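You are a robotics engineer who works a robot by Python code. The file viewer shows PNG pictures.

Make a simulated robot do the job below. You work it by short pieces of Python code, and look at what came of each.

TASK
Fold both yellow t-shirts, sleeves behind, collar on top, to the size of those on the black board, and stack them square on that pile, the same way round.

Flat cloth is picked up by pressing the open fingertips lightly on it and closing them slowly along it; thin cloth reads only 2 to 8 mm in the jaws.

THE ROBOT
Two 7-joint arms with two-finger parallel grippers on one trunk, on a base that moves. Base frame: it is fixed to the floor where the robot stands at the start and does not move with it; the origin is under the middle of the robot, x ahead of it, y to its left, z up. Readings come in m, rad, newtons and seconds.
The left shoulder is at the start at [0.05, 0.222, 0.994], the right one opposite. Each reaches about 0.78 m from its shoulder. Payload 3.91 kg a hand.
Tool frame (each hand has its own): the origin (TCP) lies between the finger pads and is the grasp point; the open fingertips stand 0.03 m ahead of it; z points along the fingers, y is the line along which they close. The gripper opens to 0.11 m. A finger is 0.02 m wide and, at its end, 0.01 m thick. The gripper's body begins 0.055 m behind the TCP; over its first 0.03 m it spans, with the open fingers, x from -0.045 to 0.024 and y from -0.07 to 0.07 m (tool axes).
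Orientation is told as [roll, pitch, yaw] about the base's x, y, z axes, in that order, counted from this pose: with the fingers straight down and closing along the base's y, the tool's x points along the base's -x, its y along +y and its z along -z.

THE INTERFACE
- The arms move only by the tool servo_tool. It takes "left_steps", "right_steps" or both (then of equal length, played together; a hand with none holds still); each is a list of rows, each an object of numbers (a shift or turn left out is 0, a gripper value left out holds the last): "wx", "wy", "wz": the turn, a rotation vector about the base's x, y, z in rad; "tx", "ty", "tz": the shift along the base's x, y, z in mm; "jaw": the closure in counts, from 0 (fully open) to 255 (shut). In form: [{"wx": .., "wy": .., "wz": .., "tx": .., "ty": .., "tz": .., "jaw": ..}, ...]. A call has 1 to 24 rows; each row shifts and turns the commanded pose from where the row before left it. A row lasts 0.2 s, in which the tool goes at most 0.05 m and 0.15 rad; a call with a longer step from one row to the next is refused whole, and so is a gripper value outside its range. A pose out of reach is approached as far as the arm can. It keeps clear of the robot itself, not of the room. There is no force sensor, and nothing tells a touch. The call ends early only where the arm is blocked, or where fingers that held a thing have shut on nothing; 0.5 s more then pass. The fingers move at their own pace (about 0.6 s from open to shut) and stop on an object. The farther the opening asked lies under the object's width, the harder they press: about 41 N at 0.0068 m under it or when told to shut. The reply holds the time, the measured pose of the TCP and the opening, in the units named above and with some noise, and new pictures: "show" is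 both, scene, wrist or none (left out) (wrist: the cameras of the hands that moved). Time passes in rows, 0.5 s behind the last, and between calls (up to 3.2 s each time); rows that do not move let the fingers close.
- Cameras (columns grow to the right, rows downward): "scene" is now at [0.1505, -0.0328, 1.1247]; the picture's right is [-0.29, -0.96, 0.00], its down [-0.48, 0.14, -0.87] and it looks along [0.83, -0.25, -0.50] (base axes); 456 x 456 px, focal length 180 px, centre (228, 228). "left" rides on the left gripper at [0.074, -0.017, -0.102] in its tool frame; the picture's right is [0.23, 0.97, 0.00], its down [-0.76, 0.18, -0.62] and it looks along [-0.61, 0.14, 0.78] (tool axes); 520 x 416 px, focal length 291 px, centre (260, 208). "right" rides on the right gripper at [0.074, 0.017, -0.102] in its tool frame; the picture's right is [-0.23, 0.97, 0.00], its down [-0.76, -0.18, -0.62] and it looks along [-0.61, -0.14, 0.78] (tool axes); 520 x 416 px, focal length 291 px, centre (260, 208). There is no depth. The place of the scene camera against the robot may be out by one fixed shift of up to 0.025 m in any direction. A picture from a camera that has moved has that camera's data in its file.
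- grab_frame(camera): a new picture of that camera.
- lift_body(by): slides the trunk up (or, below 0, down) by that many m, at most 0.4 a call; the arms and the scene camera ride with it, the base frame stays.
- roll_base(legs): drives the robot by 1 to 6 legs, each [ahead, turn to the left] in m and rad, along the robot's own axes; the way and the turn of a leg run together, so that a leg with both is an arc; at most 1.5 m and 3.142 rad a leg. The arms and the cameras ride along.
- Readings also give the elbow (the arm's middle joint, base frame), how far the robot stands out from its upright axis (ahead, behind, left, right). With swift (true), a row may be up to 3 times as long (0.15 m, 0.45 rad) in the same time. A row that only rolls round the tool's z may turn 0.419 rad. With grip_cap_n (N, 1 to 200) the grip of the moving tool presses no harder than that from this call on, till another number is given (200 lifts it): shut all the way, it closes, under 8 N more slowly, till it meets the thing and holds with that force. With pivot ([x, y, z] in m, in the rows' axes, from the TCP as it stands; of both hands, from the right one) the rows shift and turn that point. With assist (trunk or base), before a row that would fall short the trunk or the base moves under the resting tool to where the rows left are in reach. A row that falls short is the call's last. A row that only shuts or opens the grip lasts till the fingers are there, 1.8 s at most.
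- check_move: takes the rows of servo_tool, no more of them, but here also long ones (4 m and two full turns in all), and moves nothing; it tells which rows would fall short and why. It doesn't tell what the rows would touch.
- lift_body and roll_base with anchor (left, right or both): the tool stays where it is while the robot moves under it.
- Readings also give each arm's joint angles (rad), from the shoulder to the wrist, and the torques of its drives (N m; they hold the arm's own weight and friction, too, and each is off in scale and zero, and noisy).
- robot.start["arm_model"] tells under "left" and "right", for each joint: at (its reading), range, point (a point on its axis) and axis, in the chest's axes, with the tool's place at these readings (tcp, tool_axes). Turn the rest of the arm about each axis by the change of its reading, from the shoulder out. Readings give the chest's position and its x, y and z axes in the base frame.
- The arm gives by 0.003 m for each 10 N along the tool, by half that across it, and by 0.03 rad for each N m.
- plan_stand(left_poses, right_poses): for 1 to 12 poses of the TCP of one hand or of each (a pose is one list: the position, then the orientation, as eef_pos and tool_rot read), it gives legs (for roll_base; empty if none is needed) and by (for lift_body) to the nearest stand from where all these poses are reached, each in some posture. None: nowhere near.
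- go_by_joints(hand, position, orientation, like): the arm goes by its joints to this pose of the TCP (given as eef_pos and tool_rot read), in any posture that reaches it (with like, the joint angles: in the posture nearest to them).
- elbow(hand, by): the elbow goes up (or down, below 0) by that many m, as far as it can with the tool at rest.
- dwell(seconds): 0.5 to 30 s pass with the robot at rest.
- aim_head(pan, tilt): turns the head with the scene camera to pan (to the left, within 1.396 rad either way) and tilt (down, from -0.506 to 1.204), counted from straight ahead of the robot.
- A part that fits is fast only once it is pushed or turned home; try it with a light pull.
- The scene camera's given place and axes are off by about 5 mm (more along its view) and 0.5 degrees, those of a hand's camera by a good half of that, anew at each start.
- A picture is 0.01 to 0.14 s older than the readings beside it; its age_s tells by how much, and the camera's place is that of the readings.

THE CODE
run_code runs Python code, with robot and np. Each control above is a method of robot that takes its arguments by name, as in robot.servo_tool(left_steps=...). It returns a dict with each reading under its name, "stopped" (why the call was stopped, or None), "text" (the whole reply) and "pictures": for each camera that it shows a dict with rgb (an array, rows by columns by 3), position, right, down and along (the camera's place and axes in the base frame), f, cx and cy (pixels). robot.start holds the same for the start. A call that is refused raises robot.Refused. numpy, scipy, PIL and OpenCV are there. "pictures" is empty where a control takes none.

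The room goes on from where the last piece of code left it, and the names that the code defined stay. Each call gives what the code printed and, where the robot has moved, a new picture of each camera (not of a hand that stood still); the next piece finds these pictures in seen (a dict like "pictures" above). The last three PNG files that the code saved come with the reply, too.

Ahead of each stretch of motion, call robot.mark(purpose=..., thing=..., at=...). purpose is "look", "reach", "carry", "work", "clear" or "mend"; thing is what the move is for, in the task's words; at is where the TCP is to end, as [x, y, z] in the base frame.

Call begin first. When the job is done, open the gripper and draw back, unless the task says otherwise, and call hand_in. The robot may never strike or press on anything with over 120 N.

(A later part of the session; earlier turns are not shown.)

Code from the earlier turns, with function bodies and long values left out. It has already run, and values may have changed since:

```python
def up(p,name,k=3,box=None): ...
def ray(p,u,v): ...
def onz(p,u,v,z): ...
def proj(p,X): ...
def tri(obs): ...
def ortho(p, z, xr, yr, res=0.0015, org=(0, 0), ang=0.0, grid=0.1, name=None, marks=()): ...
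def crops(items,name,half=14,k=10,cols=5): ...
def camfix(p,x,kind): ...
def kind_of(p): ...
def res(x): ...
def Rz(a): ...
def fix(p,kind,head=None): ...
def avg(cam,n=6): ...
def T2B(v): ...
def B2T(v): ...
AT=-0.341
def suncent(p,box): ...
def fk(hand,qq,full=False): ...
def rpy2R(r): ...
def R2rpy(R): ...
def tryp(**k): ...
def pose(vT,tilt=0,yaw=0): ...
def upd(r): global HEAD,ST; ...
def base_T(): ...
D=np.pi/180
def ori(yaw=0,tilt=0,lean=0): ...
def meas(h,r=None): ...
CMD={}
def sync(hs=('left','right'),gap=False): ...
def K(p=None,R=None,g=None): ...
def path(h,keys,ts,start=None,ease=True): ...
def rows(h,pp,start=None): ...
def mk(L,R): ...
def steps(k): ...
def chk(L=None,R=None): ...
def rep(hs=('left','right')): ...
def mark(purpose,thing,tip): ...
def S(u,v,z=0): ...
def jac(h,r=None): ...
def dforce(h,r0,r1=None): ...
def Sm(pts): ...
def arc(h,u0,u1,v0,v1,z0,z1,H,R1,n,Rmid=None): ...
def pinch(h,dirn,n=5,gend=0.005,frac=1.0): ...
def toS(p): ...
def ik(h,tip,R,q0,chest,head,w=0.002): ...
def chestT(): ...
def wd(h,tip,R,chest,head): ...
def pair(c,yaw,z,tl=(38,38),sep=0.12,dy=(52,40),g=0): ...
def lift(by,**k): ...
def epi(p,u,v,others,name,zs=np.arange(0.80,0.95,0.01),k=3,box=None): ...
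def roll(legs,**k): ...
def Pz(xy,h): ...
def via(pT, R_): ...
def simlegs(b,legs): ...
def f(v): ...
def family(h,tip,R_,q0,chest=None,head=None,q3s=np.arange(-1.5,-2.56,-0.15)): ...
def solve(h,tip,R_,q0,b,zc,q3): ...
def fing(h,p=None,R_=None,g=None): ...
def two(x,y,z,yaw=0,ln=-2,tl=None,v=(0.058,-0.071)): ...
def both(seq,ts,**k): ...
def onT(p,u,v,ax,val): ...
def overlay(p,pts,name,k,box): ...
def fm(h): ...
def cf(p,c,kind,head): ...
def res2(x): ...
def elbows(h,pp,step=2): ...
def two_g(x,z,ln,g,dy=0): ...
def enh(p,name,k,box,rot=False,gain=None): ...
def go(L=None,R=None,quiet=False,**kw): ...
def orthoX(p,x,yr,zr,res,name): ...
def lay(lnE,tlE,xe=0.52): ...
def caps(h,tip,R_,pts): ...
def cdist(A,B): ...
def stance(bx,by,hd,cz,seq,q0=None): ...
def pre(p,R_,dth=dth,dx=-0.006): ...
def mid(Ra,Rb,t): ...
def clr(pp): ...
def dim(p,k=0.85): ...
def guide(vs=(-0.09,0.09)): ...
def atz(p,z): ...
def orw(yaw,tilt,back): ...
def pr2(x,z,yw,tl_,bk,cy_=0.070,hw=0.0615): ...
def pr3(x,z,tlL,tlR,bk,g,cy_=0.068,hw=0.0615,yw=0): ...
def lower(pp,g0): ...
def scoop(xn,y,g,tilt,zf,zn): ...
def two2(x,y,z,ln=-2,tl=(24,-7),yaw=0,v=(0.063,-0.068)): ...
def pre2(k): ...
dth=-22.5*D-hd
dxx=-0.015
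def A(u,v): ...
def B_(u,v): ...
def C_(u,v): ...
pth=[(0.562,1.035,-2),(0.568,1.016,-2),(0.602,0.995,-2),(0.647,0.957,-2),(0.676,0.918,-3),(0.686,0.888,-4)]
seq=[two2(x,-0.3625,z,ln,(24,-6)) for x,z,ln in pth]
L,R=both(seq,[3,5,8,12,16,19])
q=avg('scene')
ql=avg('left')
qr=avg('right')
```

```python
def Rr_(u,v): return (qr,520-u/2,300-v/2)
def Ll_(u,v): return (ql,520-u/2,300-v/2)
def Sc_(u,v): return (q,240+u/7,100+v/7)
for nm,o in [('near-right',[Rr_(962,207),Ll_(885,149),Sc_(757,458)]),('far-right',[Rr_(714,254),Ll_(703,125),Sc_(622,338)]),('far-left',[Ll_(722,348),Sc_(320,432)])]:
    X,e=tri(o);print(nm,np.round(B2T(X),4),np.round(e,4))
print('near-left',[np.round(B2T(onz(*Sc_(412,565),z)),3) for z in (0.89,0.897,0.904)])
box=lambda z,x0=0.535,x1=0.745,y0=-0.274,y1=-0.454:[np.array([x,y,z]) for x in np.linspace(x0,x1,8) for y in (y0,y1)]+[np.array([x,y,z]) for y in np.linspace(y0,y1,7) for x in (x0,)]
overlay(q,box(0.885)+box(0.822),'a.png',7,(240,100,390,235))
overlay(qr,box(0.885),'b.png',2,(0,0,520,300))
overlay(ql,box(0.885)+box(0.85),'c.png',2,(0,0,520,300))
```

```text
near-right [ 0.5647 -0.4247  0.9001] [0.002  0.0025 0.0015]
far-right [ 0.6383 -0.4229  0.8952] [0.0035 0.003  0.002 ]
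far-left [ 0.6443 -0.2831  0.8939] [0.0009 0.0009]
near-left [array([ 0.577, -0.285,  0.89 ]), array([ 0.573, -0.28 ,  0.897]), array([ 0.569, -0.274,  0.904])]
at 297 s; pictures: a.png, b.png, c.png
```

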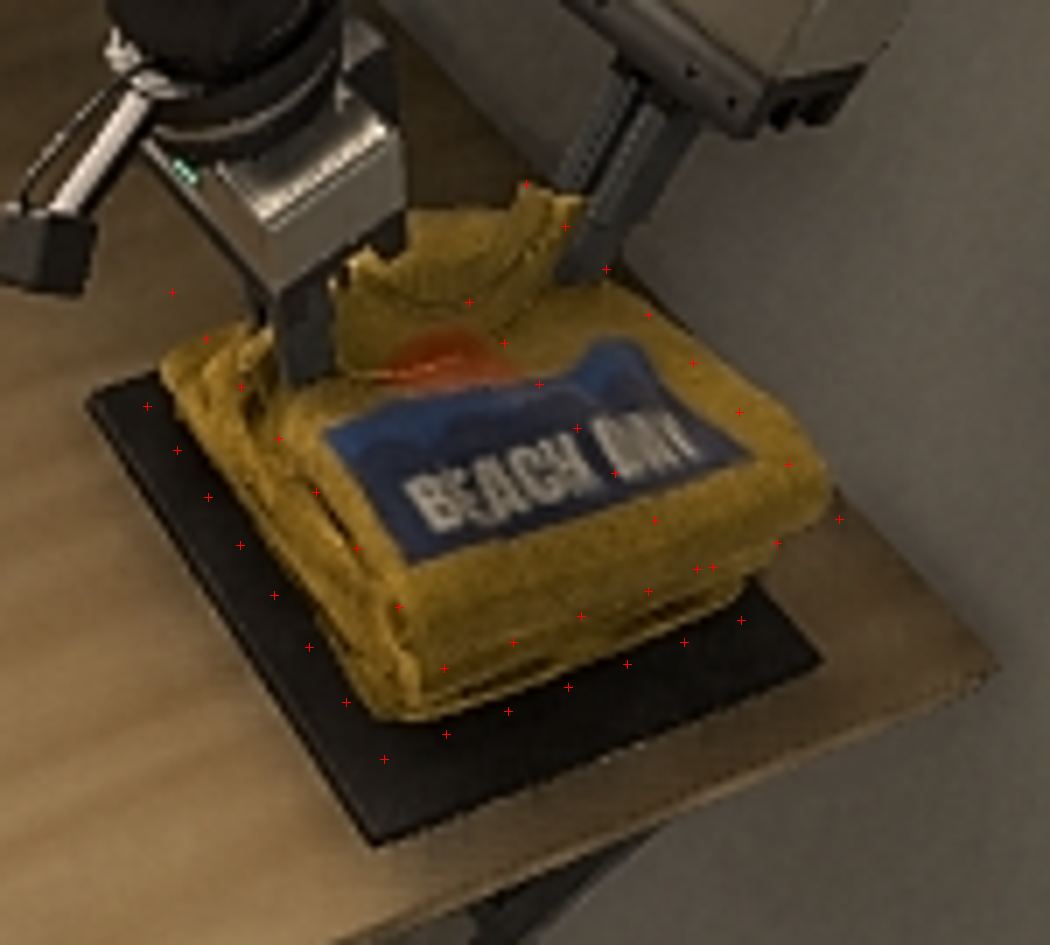

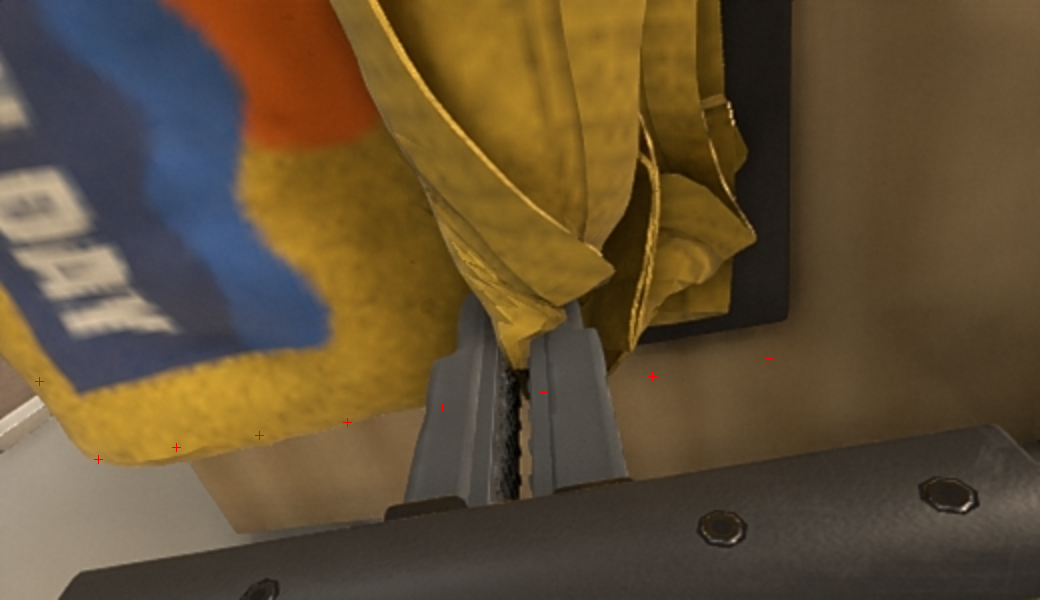

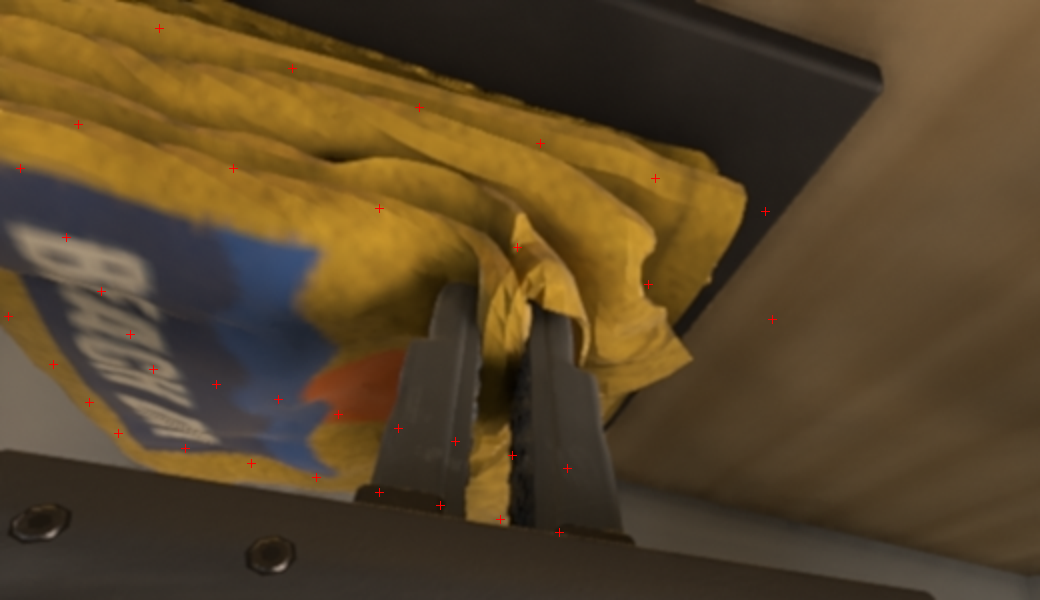

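```python
def pinned(h,xn,y,g,tilt,ln,zn):
    R_=ori(-90,tilt,ln);p_=np.array([xn+g/2,y,0.]);lo=[min(c[2] for c in f_) for f_ in fing(h,p_,R_,g)]
    return p_+[0,0,zn-lo[1]],R_
def rel(h,xn,y,tilt,g0):
    gs=[0,0,0.016,0.024,0.033,0.042,0.05,0.056,0.056,0.056,0.056];lns=[0,3,4,4,4,4,4,4,4,4,4]
    zs=[0.879,0.873,0.873,0.873,0.873,0.873,0.873,0.873,0.877,0.89,0.898]
    eff=[max(g,g0) for g in gs];out=[]
    for i,g in enumerate(gs):
        e=0.3*eff[i]+0.7*eff[min(i+1,len(gs)-1)] if i>0 else g0
        out.append((*pinned(h,xn,y,e,tilt,lns[i],zs[i]),g))
    return out
L=rel('left',0.6805,-0.2995,24,0.009);R=rel('right',0.684,-0.4305,-6,0.005)
print(steps(mk(L,R)),robot.check_move(**mk(L,R))['text'])
mark('clear','second yellow t-shirt, folded: let go on the pile',L[-1][0])
r=go(L,R)
q=avg('scene');ql=avg('left');qr=avg('right')
enh(ql,'b.png',2,(0,0,520,300),rot=True)
enh(qr,'c.png',2,(0,0,520,300),rot=True)
enh(q,'a.png',7,(240,100,390,235))
```

```text
{'left_steps': (np.float64(13.0), np.float64(0.07), 11), 'right_steps': (np.float64(13.0), np.float64(0.07), 11)} every row is in reach
t 299.2 chest [0.2421, -0.048, 1.2046]
left tip [ 0.7077 -0.2998  0.9052] err mm [-0.8 -0.3  0.5] rot err 0.004 gap 0.0563 q [1.588, -0.141, -2.047, 0.899, 1.92, -0.794, -0.222] tq [16.43, 0.44, 5.68, -1.61, 0.07, 0.39, -0.11] elbow [0.622 0.052 1.201]
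right tip [ 0.7118 -0.4304  0.9021] err mm [-0.2  0.1  0.4] rot err 0.003 gap 0.0563 q [1.358, 0.417, -1.377, 0.674, -1.662, 1.435, -1.738] tq [12.06, 0.23, 2.19, 1.16, 0.3, -0.04, 0.02] elbow [ 0.416 -0.39   1.149]
at 299 s; pictures: scene, right, left, b.png, c.png, a.png
```

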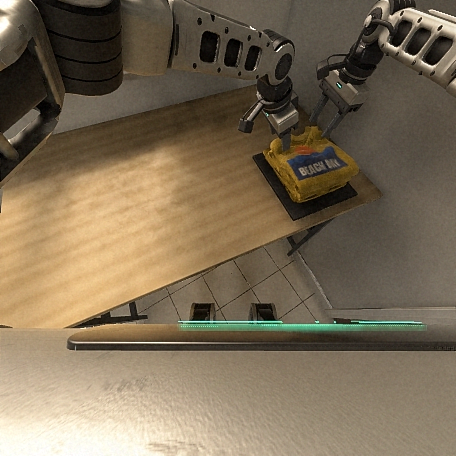

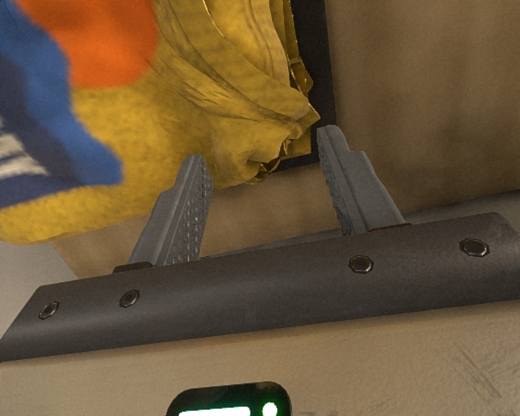

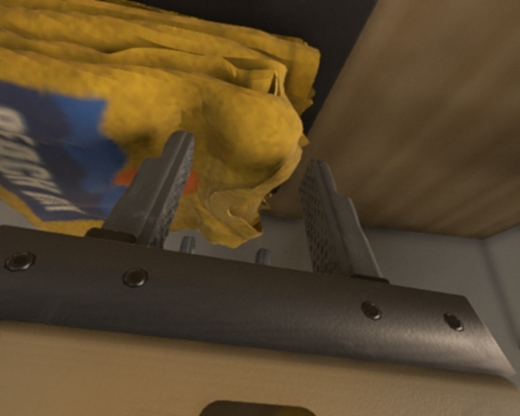

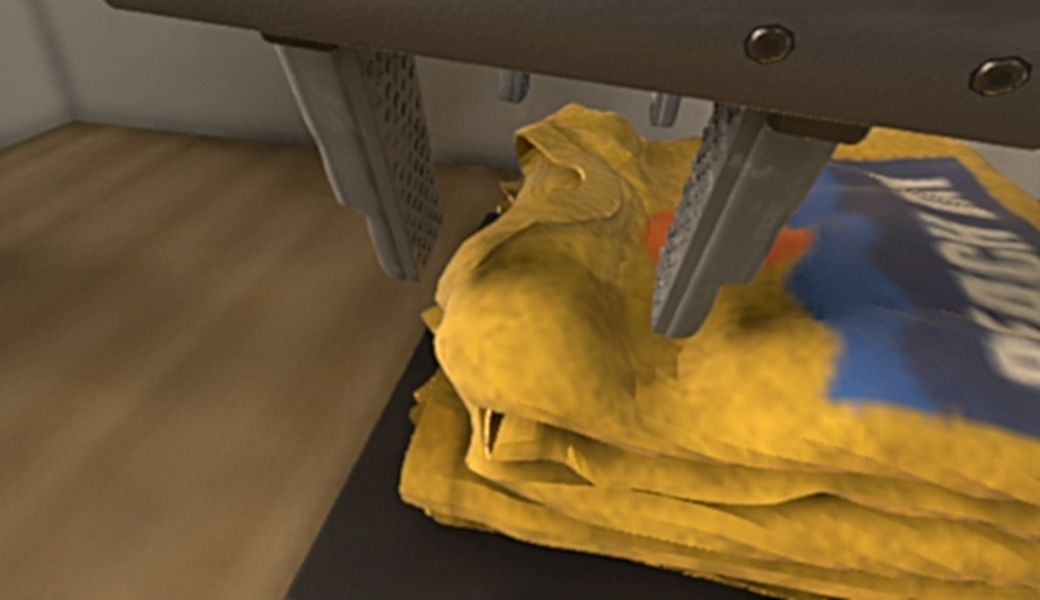

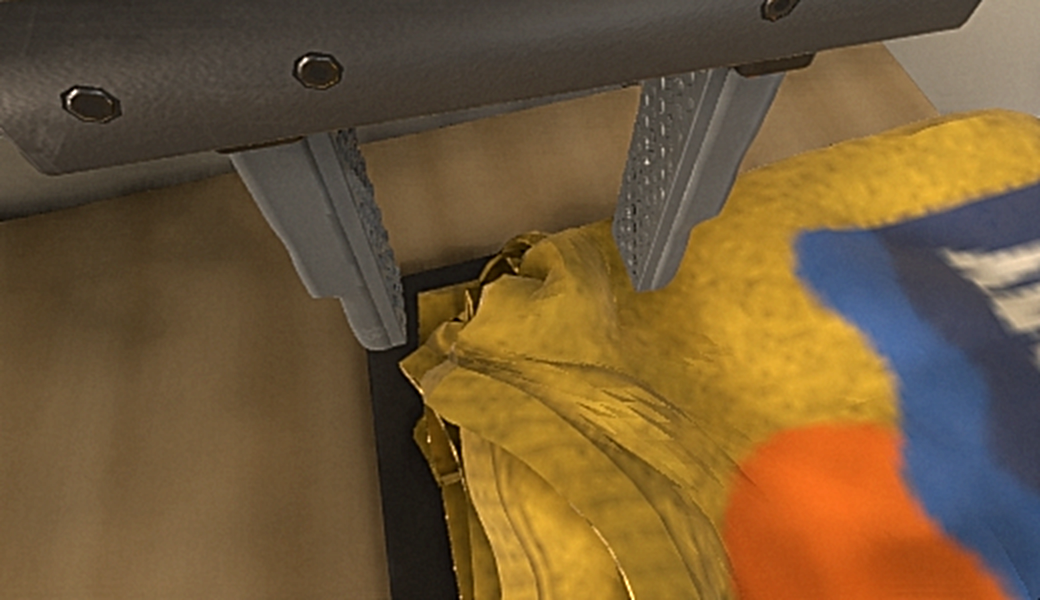

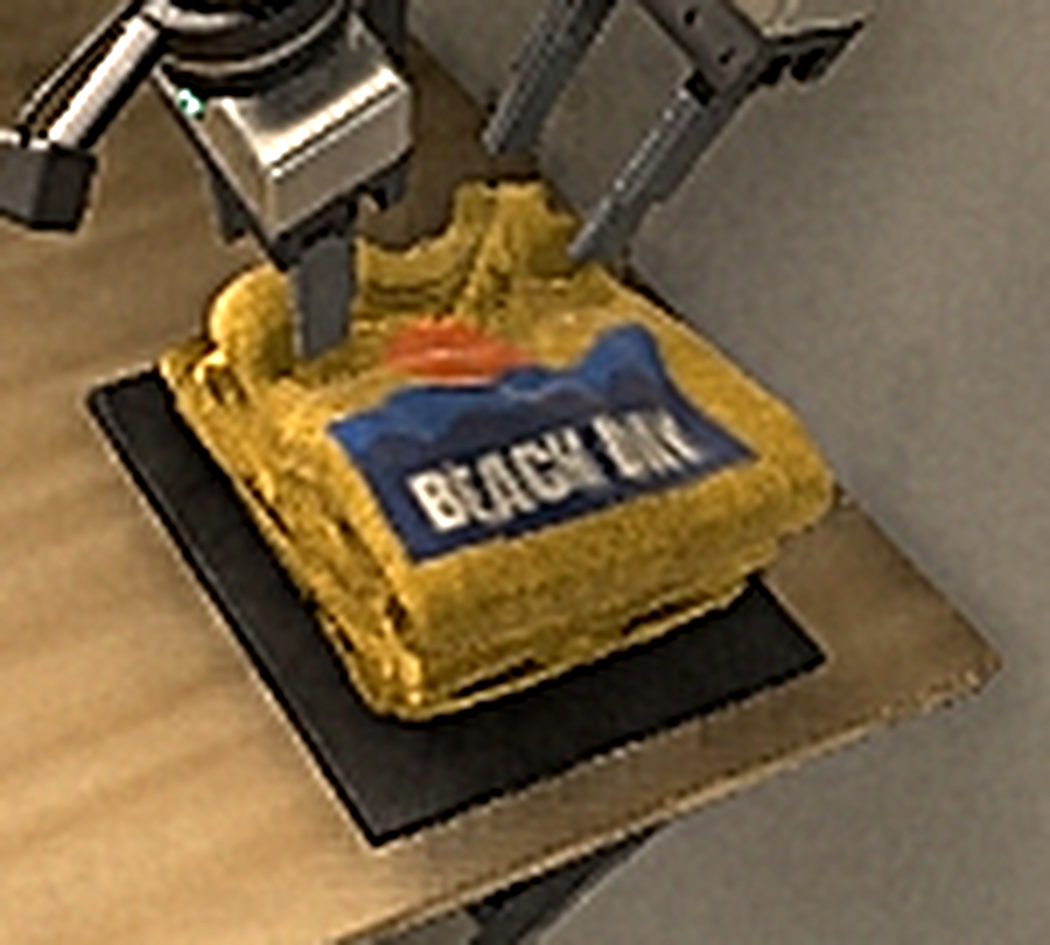

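```python
for nm,o in [('near-right',[Ll_(962,160),Sc_(757,458)]),('far-right',[Rr_(799,232),Sc_(640,325)]),('far-left',[Ll_(830,400),Sc_(330,424)]),('R neck',[Rr_(421,388),Ll_(516,133),Sc_(462,186)]),('R shoulder',[Rr_(490,280),Ll_(575,104)])]:
    X,e=tri(o);print(nm,np.round(B2T(X),4),np.round(e,4))
print('L shoulder edge',[np.round(B2T(onz(*Ll_(436,340),z)),3) for z in (0.885,0.895,0.905)])
print('L hem corner',[np.round(B2T(onz(*Ll_(490,458),z)),3) for z in (0.86,0.87)])
_=ortho(qr,0.89,(0.52,0.78),(-0.48,-0.3),0.0003,ang=AT,grid=0.02,name='a.png')
_=ortho(ql,0.89,(0.52,0.78),(-0.48,-0.24),0.0003,ang=AT,grid=0.02,name='b.png')
```

```text
near-right [ 0.5626 -0.4232  0.8995] [0.0017 0.0017]
far-right [ 0.6369 -0.4244  0.903 ] [0.0006 0.0006]
far-left [ 0.6428 -0.2844  0.8965] [0.0018 0.0018]
R neck [ 0.7396 -0.4108  0.896 ] [0.0014 0.0013 0.0018]
R shoulder [ 0.7169 -0.4316  0.9029] [0.0003 0.0003]
L shoulder edge [array([ 0.734, -0.291,  0.885]), array([ 0.73 , -0.281,  0.895]), array([ 0.726, -0.271,  0.905])]
L hem corner [array([ 0.717, -0.279,  0.86 ]), array([ 0.715, -0.272,  0.87 ])]
at 299 s; pictures: a.png, b.png
```

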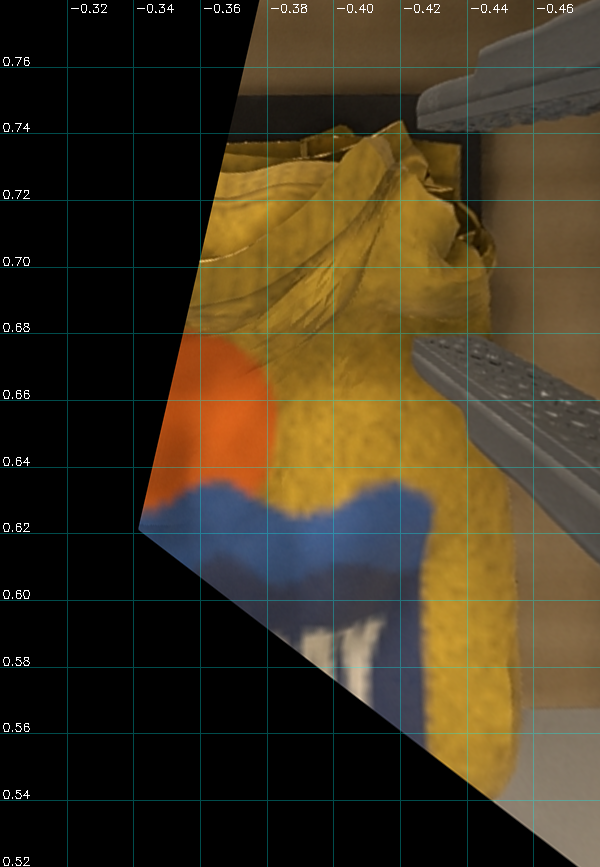

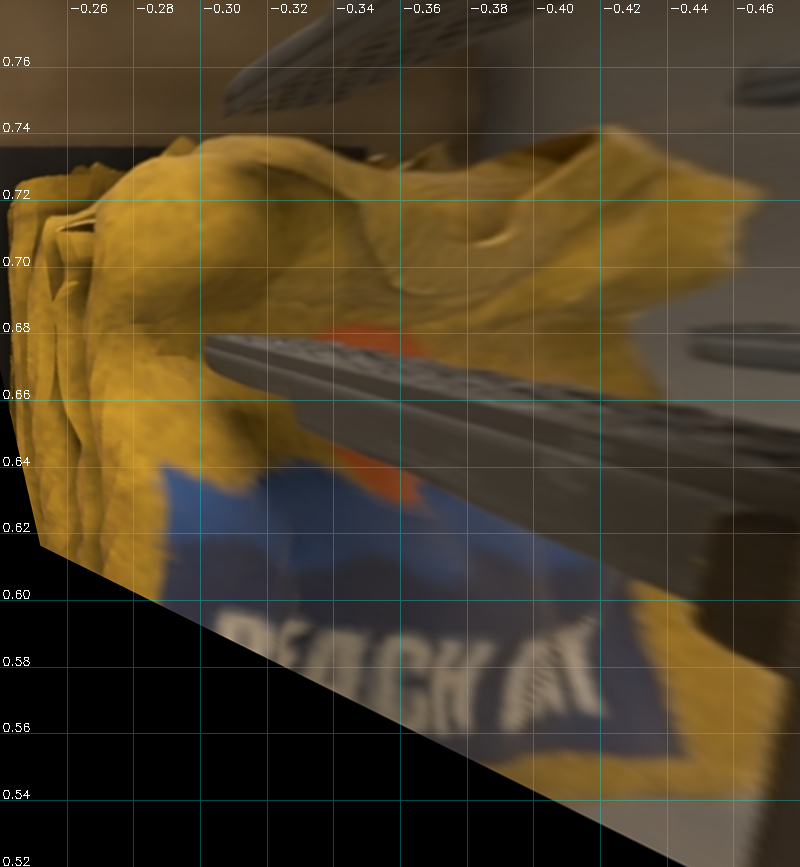

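```python
def pat(x,z,g,ln=0,ys=(-0.303,-0.423),tl=(25,-8)):
    out=[]
    for h,y,t in zip(('left','right'),ys,tl):
        R_=ori(-90,t,ln);p_=np.array([x,y,0.]);lo=min(min(c[2] for c in f_) for f_ in fing(h,p_,R_,g))
        out.append(K(p_+[0,0,z-lo],R_,g))
    return tuple(out)
seq=[pat(0.709,0.92,0.056,3),pat(0.709,0.917,0.016,2),pat(0.709,0.871,0.016,2),pat(0.709,0.871,0.016,2),pat(0.706,0.915,0.016,2),pat(0.65,0.932,0.035,1),pat(0.592,0.915,0.045),pat(0.59,0.869,0.045),pat(0.59,0.869,0.045)]
L,R=both(seq,[2,4,8,9,12,15,18,22,23])
o,_=stance(*base_T()[:2],base_T()[2]/D,1.205,[((l[0],l[1]),(r_[0],r_[1])) for l,r_ in zip(L,R)],{h:np.array(ST[h+'_joint angles']) for h in CMD})
print(min(x[6] for x in o),min(x[7] for x in o),steps(mk(L,R)))
mark('work','the stack: pat the second t-shirt flat',L[-1][0])
r=go(L,R)
q=avg('scene');ql=avg('left');qr=avg('right')
enh(ql,'b.png',2,(0,0,520,300),rot=True)
enh(qr,'c.png',2,(0,0,520,300),rot=True)
enh(q,'a.png',7,(240,100,390,235))
```

```text
0.037 -0.46 {'left_steps': (np.float64(24.2), np.float64(0.013), 23), 'right_steps': (np.float64(24.2), np.float64(0.02), 23)}
t 304.1 chest [0.2419, -0.048, 1.205]
left tip [ 0.59   -0.3033  0.874 ] err mm [-0.  -0.3  0.7] rot err 0.004 gap 0.0445 q [1.607, -0.176, -2.101, 1.244, 1.67, -0.656, 0.267] tq [14.49, -0.06, 5.98, -0.49, -0.01, 0.35, -0.07] elbow [0.617 0.044 1.206]
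right tip [ 0.5903 -0.4228  0.8711] err mm [0.3 0.2 0.7] rot err 0.008 gap 0.0448 q [1.204, 0.853, -1.384, 1.353, -1.642, 1.412, -1.497] tq [9.16, 1.06, 3.4, 1.06, 0.2, -0.12, 0.04] elbow [ 0.303 -0.46   1.133]
at 306 s; pictures: scene, right, left, b.png, c.png, a.png
```

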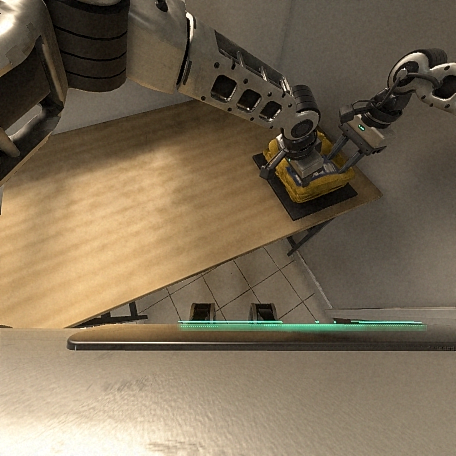

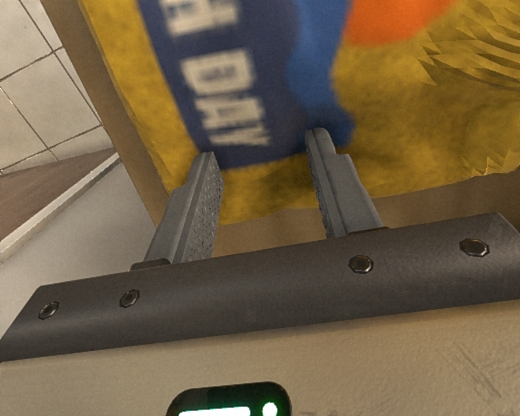

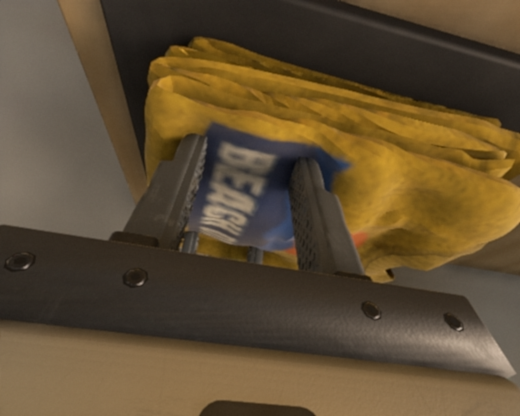

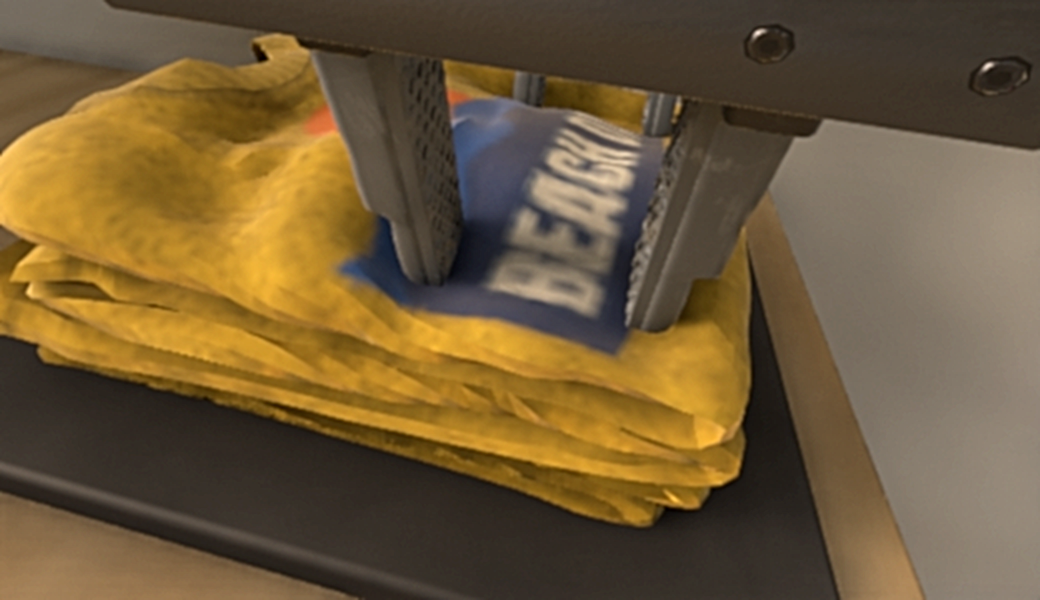

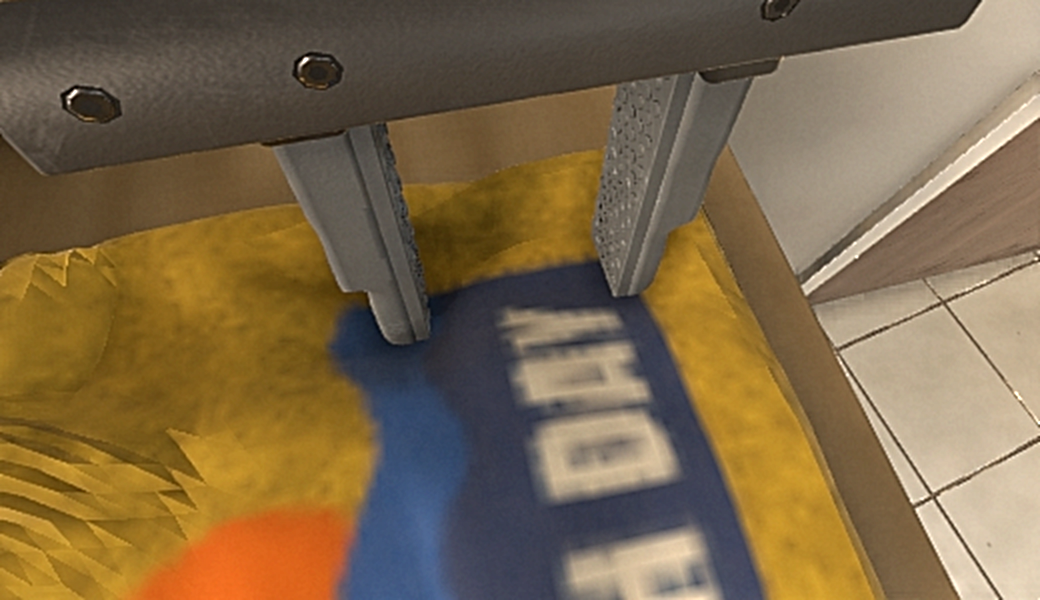

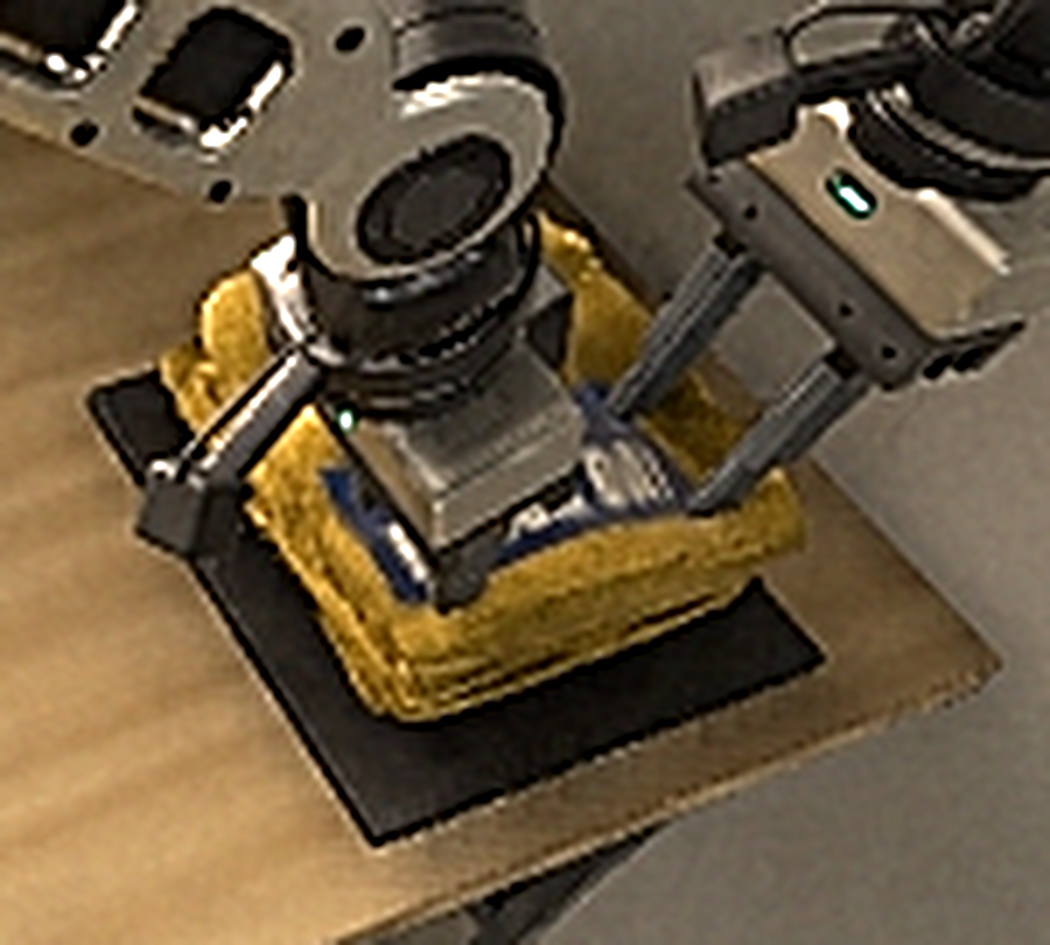

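```python
a=CMD['left'];b=CMD['right']
L=path('left',[K(a[0]+[0,0,0.045],None,0.045),K((0.615,-0.25,1.0),ori(-90,22,0),0.08),K((0.635,-0.17,1.055),ori(-90,16,0),0.11)],[4,8,13])
R=path('right',[K(b[0]+[0,0,0.045],None,0.045),K((0.615,-0.39,0.995),ori(-90,-9,0),0.08),K((0.635,-0.335,1.055),ori(-90,-12,0),0.11)],[4,8,13])
o,_=stance(*base_T()[:2],base_T()[2]/D,1.205,[((l[0],l[1]),(r_[0],r_[1])) for l,r_ in zip(L,R)],{h:np.array(ST[h+'_joint angles']) for h in CMD})
print(min(x[6] for x in o),min(x[7] for x in o),steps(mk(L,R)))
mark('clear','the stack of folded t-shirts',R[-1][0])
r=go(L,R)
q=avg('scene',10);ql=avg('left');qr=avg('right')
enh(ql,'b.png',2,(0,0,520,300),rot=True)
enh(qr,'c.png',2,(0,0,520,300),rot=True)
enh(q,'a.png',7,(240,100,390,235))
```

```text
0.037 -0.46 {'left_steps': (np.float64(29.6), np.float64(0.025), 13), 'right_steps': (np.float64(25.7), np.float64(0.013), 13)}
t 308.8 chest [0.242, -0.0481, 1.2056]
left tip [ 0.6352 -0.1697  1.0555] err mm [0.2 0.3 0.5] rot err 0.005 gap 0.1095 q [2.009, 0.272, -1.901, 1.67, 1.941, -1.066, 0.122] tq [13.81, 0.79, 7.18, -2.12, 0.11, 0.17, -0.14] elbow [0.647 0.174 1.324]
right tip [ 0.6347 -0.3347  1.0559] err mm [-0.3  0.3  0.9] rot err 0.003 gap 0.1098 q [1.513, 0.675, -1.258, 1.384, -1.463, 1.77, -1.236] tq [9.76, -0.27, 3.56, 1.29, 0.34, -0.32, 0.12] elbow [ 0.362 -0.441  1.198]
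at 309 s; pictures: scene, right, left, b.png, c.png, a.png
```

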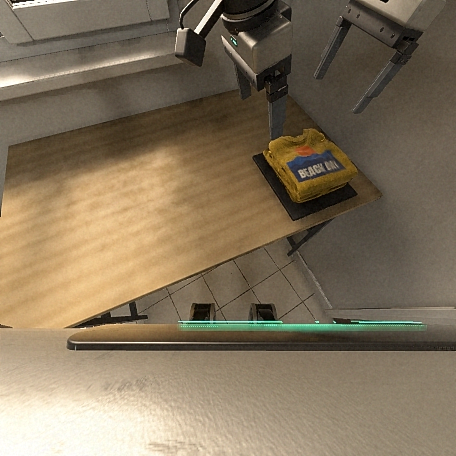

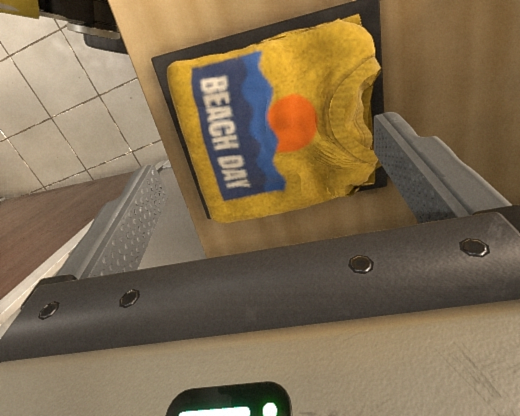

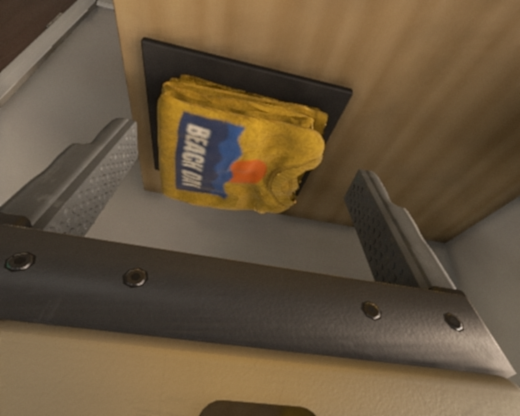

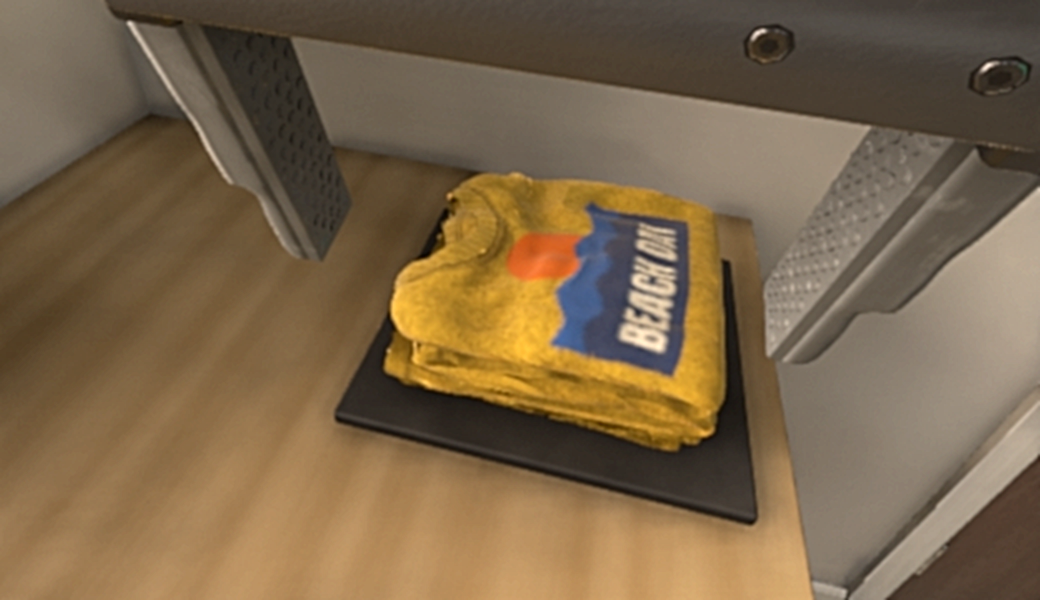

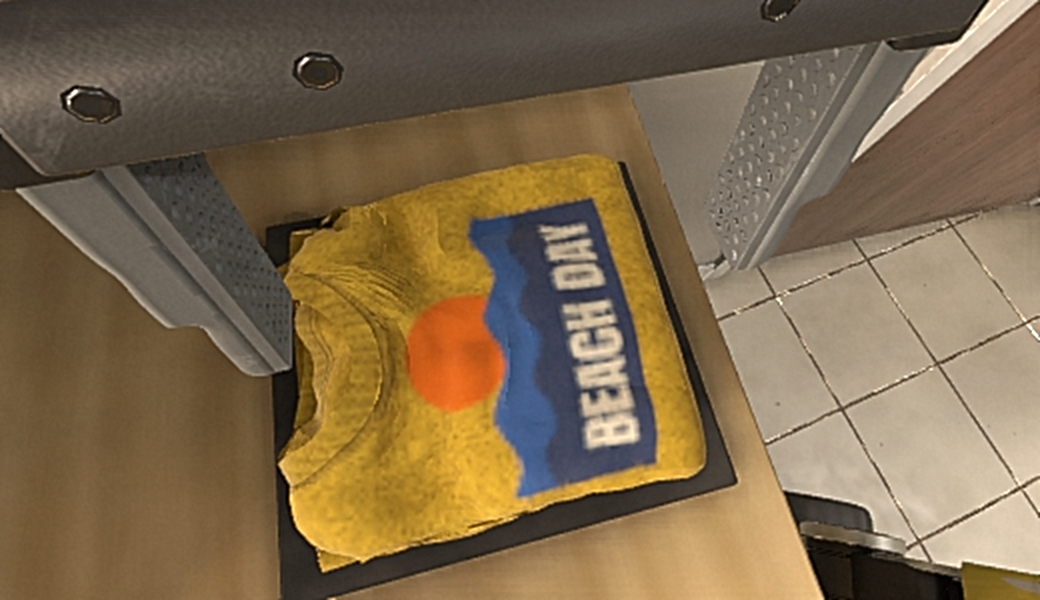

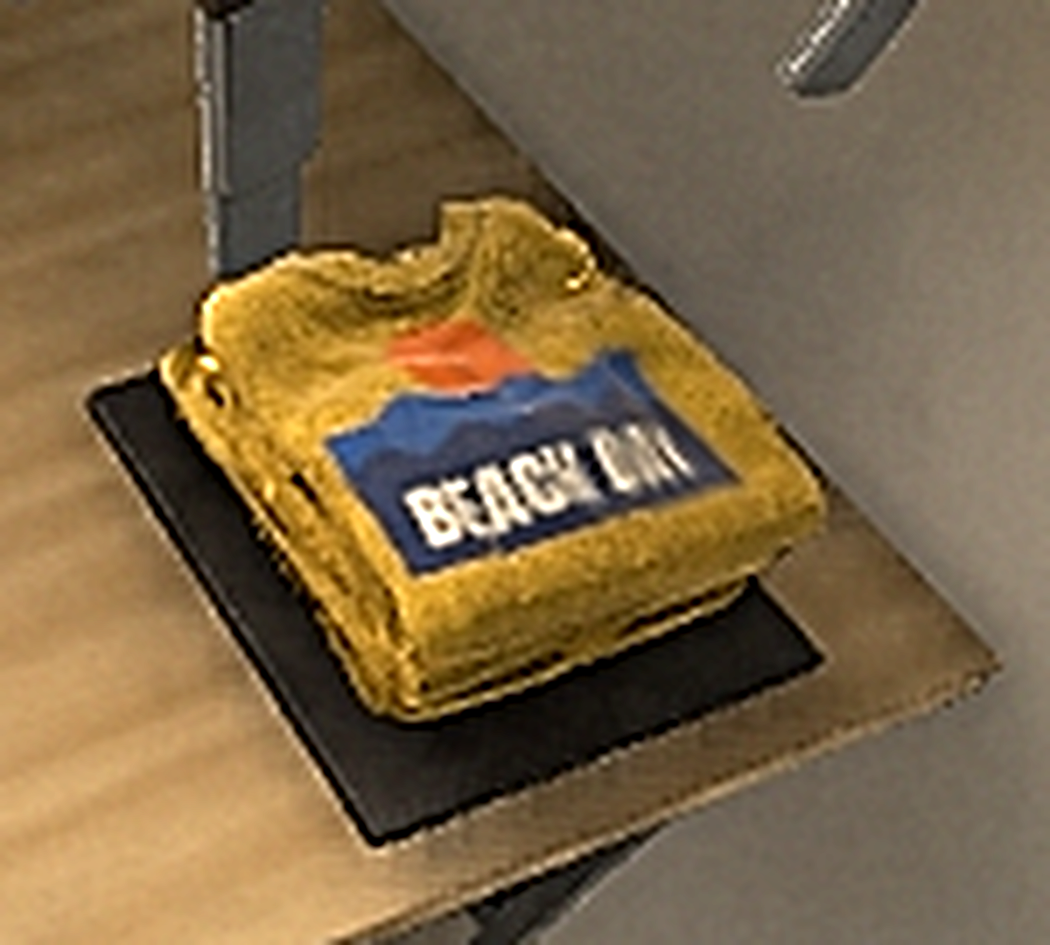

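```python
for nm,o in [('near-left',[Rr_(656,462),Ll_(673,375),Sc_(416,578)]),('near-right',[Rr_(593,199),Ll_(688,221),Sc_(741,479)]),('far-left',[Rr_(517,496),Ll_(552,346),Sc_(324,438)]),('far-right',[Rr_(470,220),Ll_(587,203),Sc_(615,350)])]:
    X,e=tri(o);print(nm,np.round(B2T(X),4),np.round(e,4))
print('pile near-left bottom',[np.round(B2T(onz(*Ll_(676,448),z)),3) for z in (0.815,0.82,0.825)])
print('far-left low',[np.round(B2T(onz(*Ll_(386,370),z)),3) for z in (0.835,0.845)])
_=ortho(qr,0.88,(0.49,0.79),(-0.50,-0.22),0.0003,ang=AT,grid=0.02,name='a.png')
enh(ql,'b.png',5,(135,55,345,225))
rep()
```

```text
near-left [ 0.5699 -0.2803  0.8915] [0.0005 0.0013 0.001 ]
near-right [ 0.5613 -0.4207  0.8923] [0.0001 0.0015 0.0014]
far-left [ 0.6386 -0.2805  0.895 ] [0.0009 0.0023 0.002 ]
far-right [ 0.6361 -0.4201  0.8923] [0.0029 0.0015 0.0019]
pile near-left bottom [array([ 0.553, -0.285,  0.815]), array([ 0.554, -0.282,  0.82 ]), array([ 0.555, -0.278,  0.825])]
far-left low [array([ 0.743, -0.278,  0.835]), array([ 0.739, -0.272,  0.845])]
left tip [ 0.6352 -0.1697  1.0555] err mm [0.2 0.3 0.5] rot err 0.005 gap 0.1095 q [2.009, 0.272, -1.901, 1.67, 1.941, -1.066, 0.122] tq [13.81, 0.79, 7.18, -2.12, 0.11, 0.17, -0.14] elbow [0.647 0.174 1.324]
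right tip [ 0.6347 -0.3347  1.0559] err mm [-0.3  0.3  0.9] rot err 0.003 gap 0.1098 q [1.513, 0.675, -1.258, 1.384, -1.463, 1.77, -1.236] tq [9.76, -0.27, 3.56, 1.29, 0.34, -0.32, 0.12] elbow [ 0.362 -0.441  1.198]
at 309 s; pictures: a.png, b.png
```

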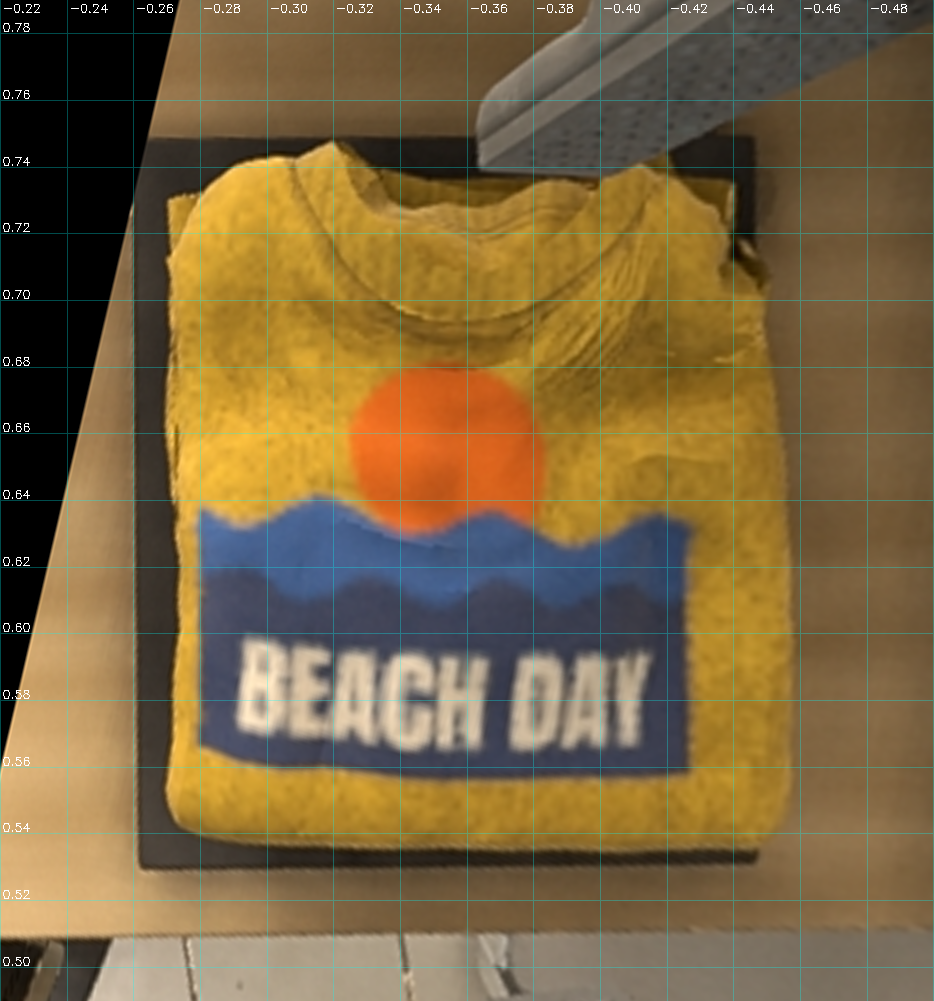

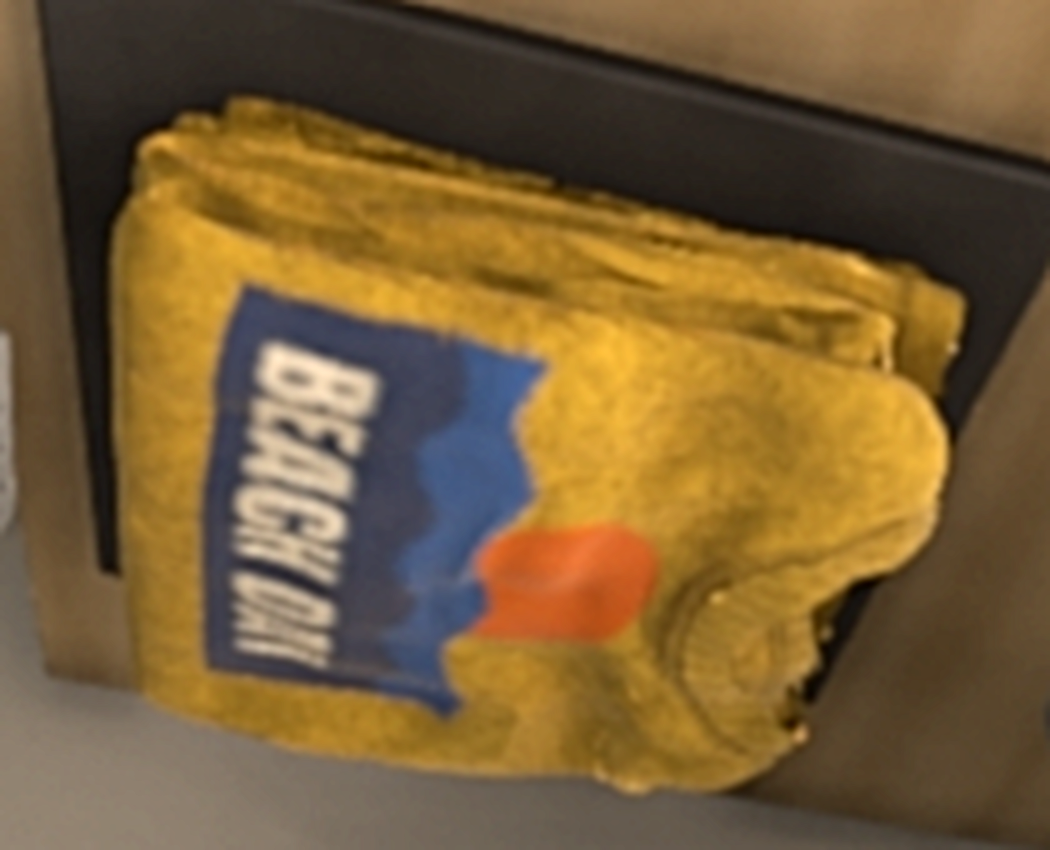

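Request:
hand_in()

```text
Handed in.
```

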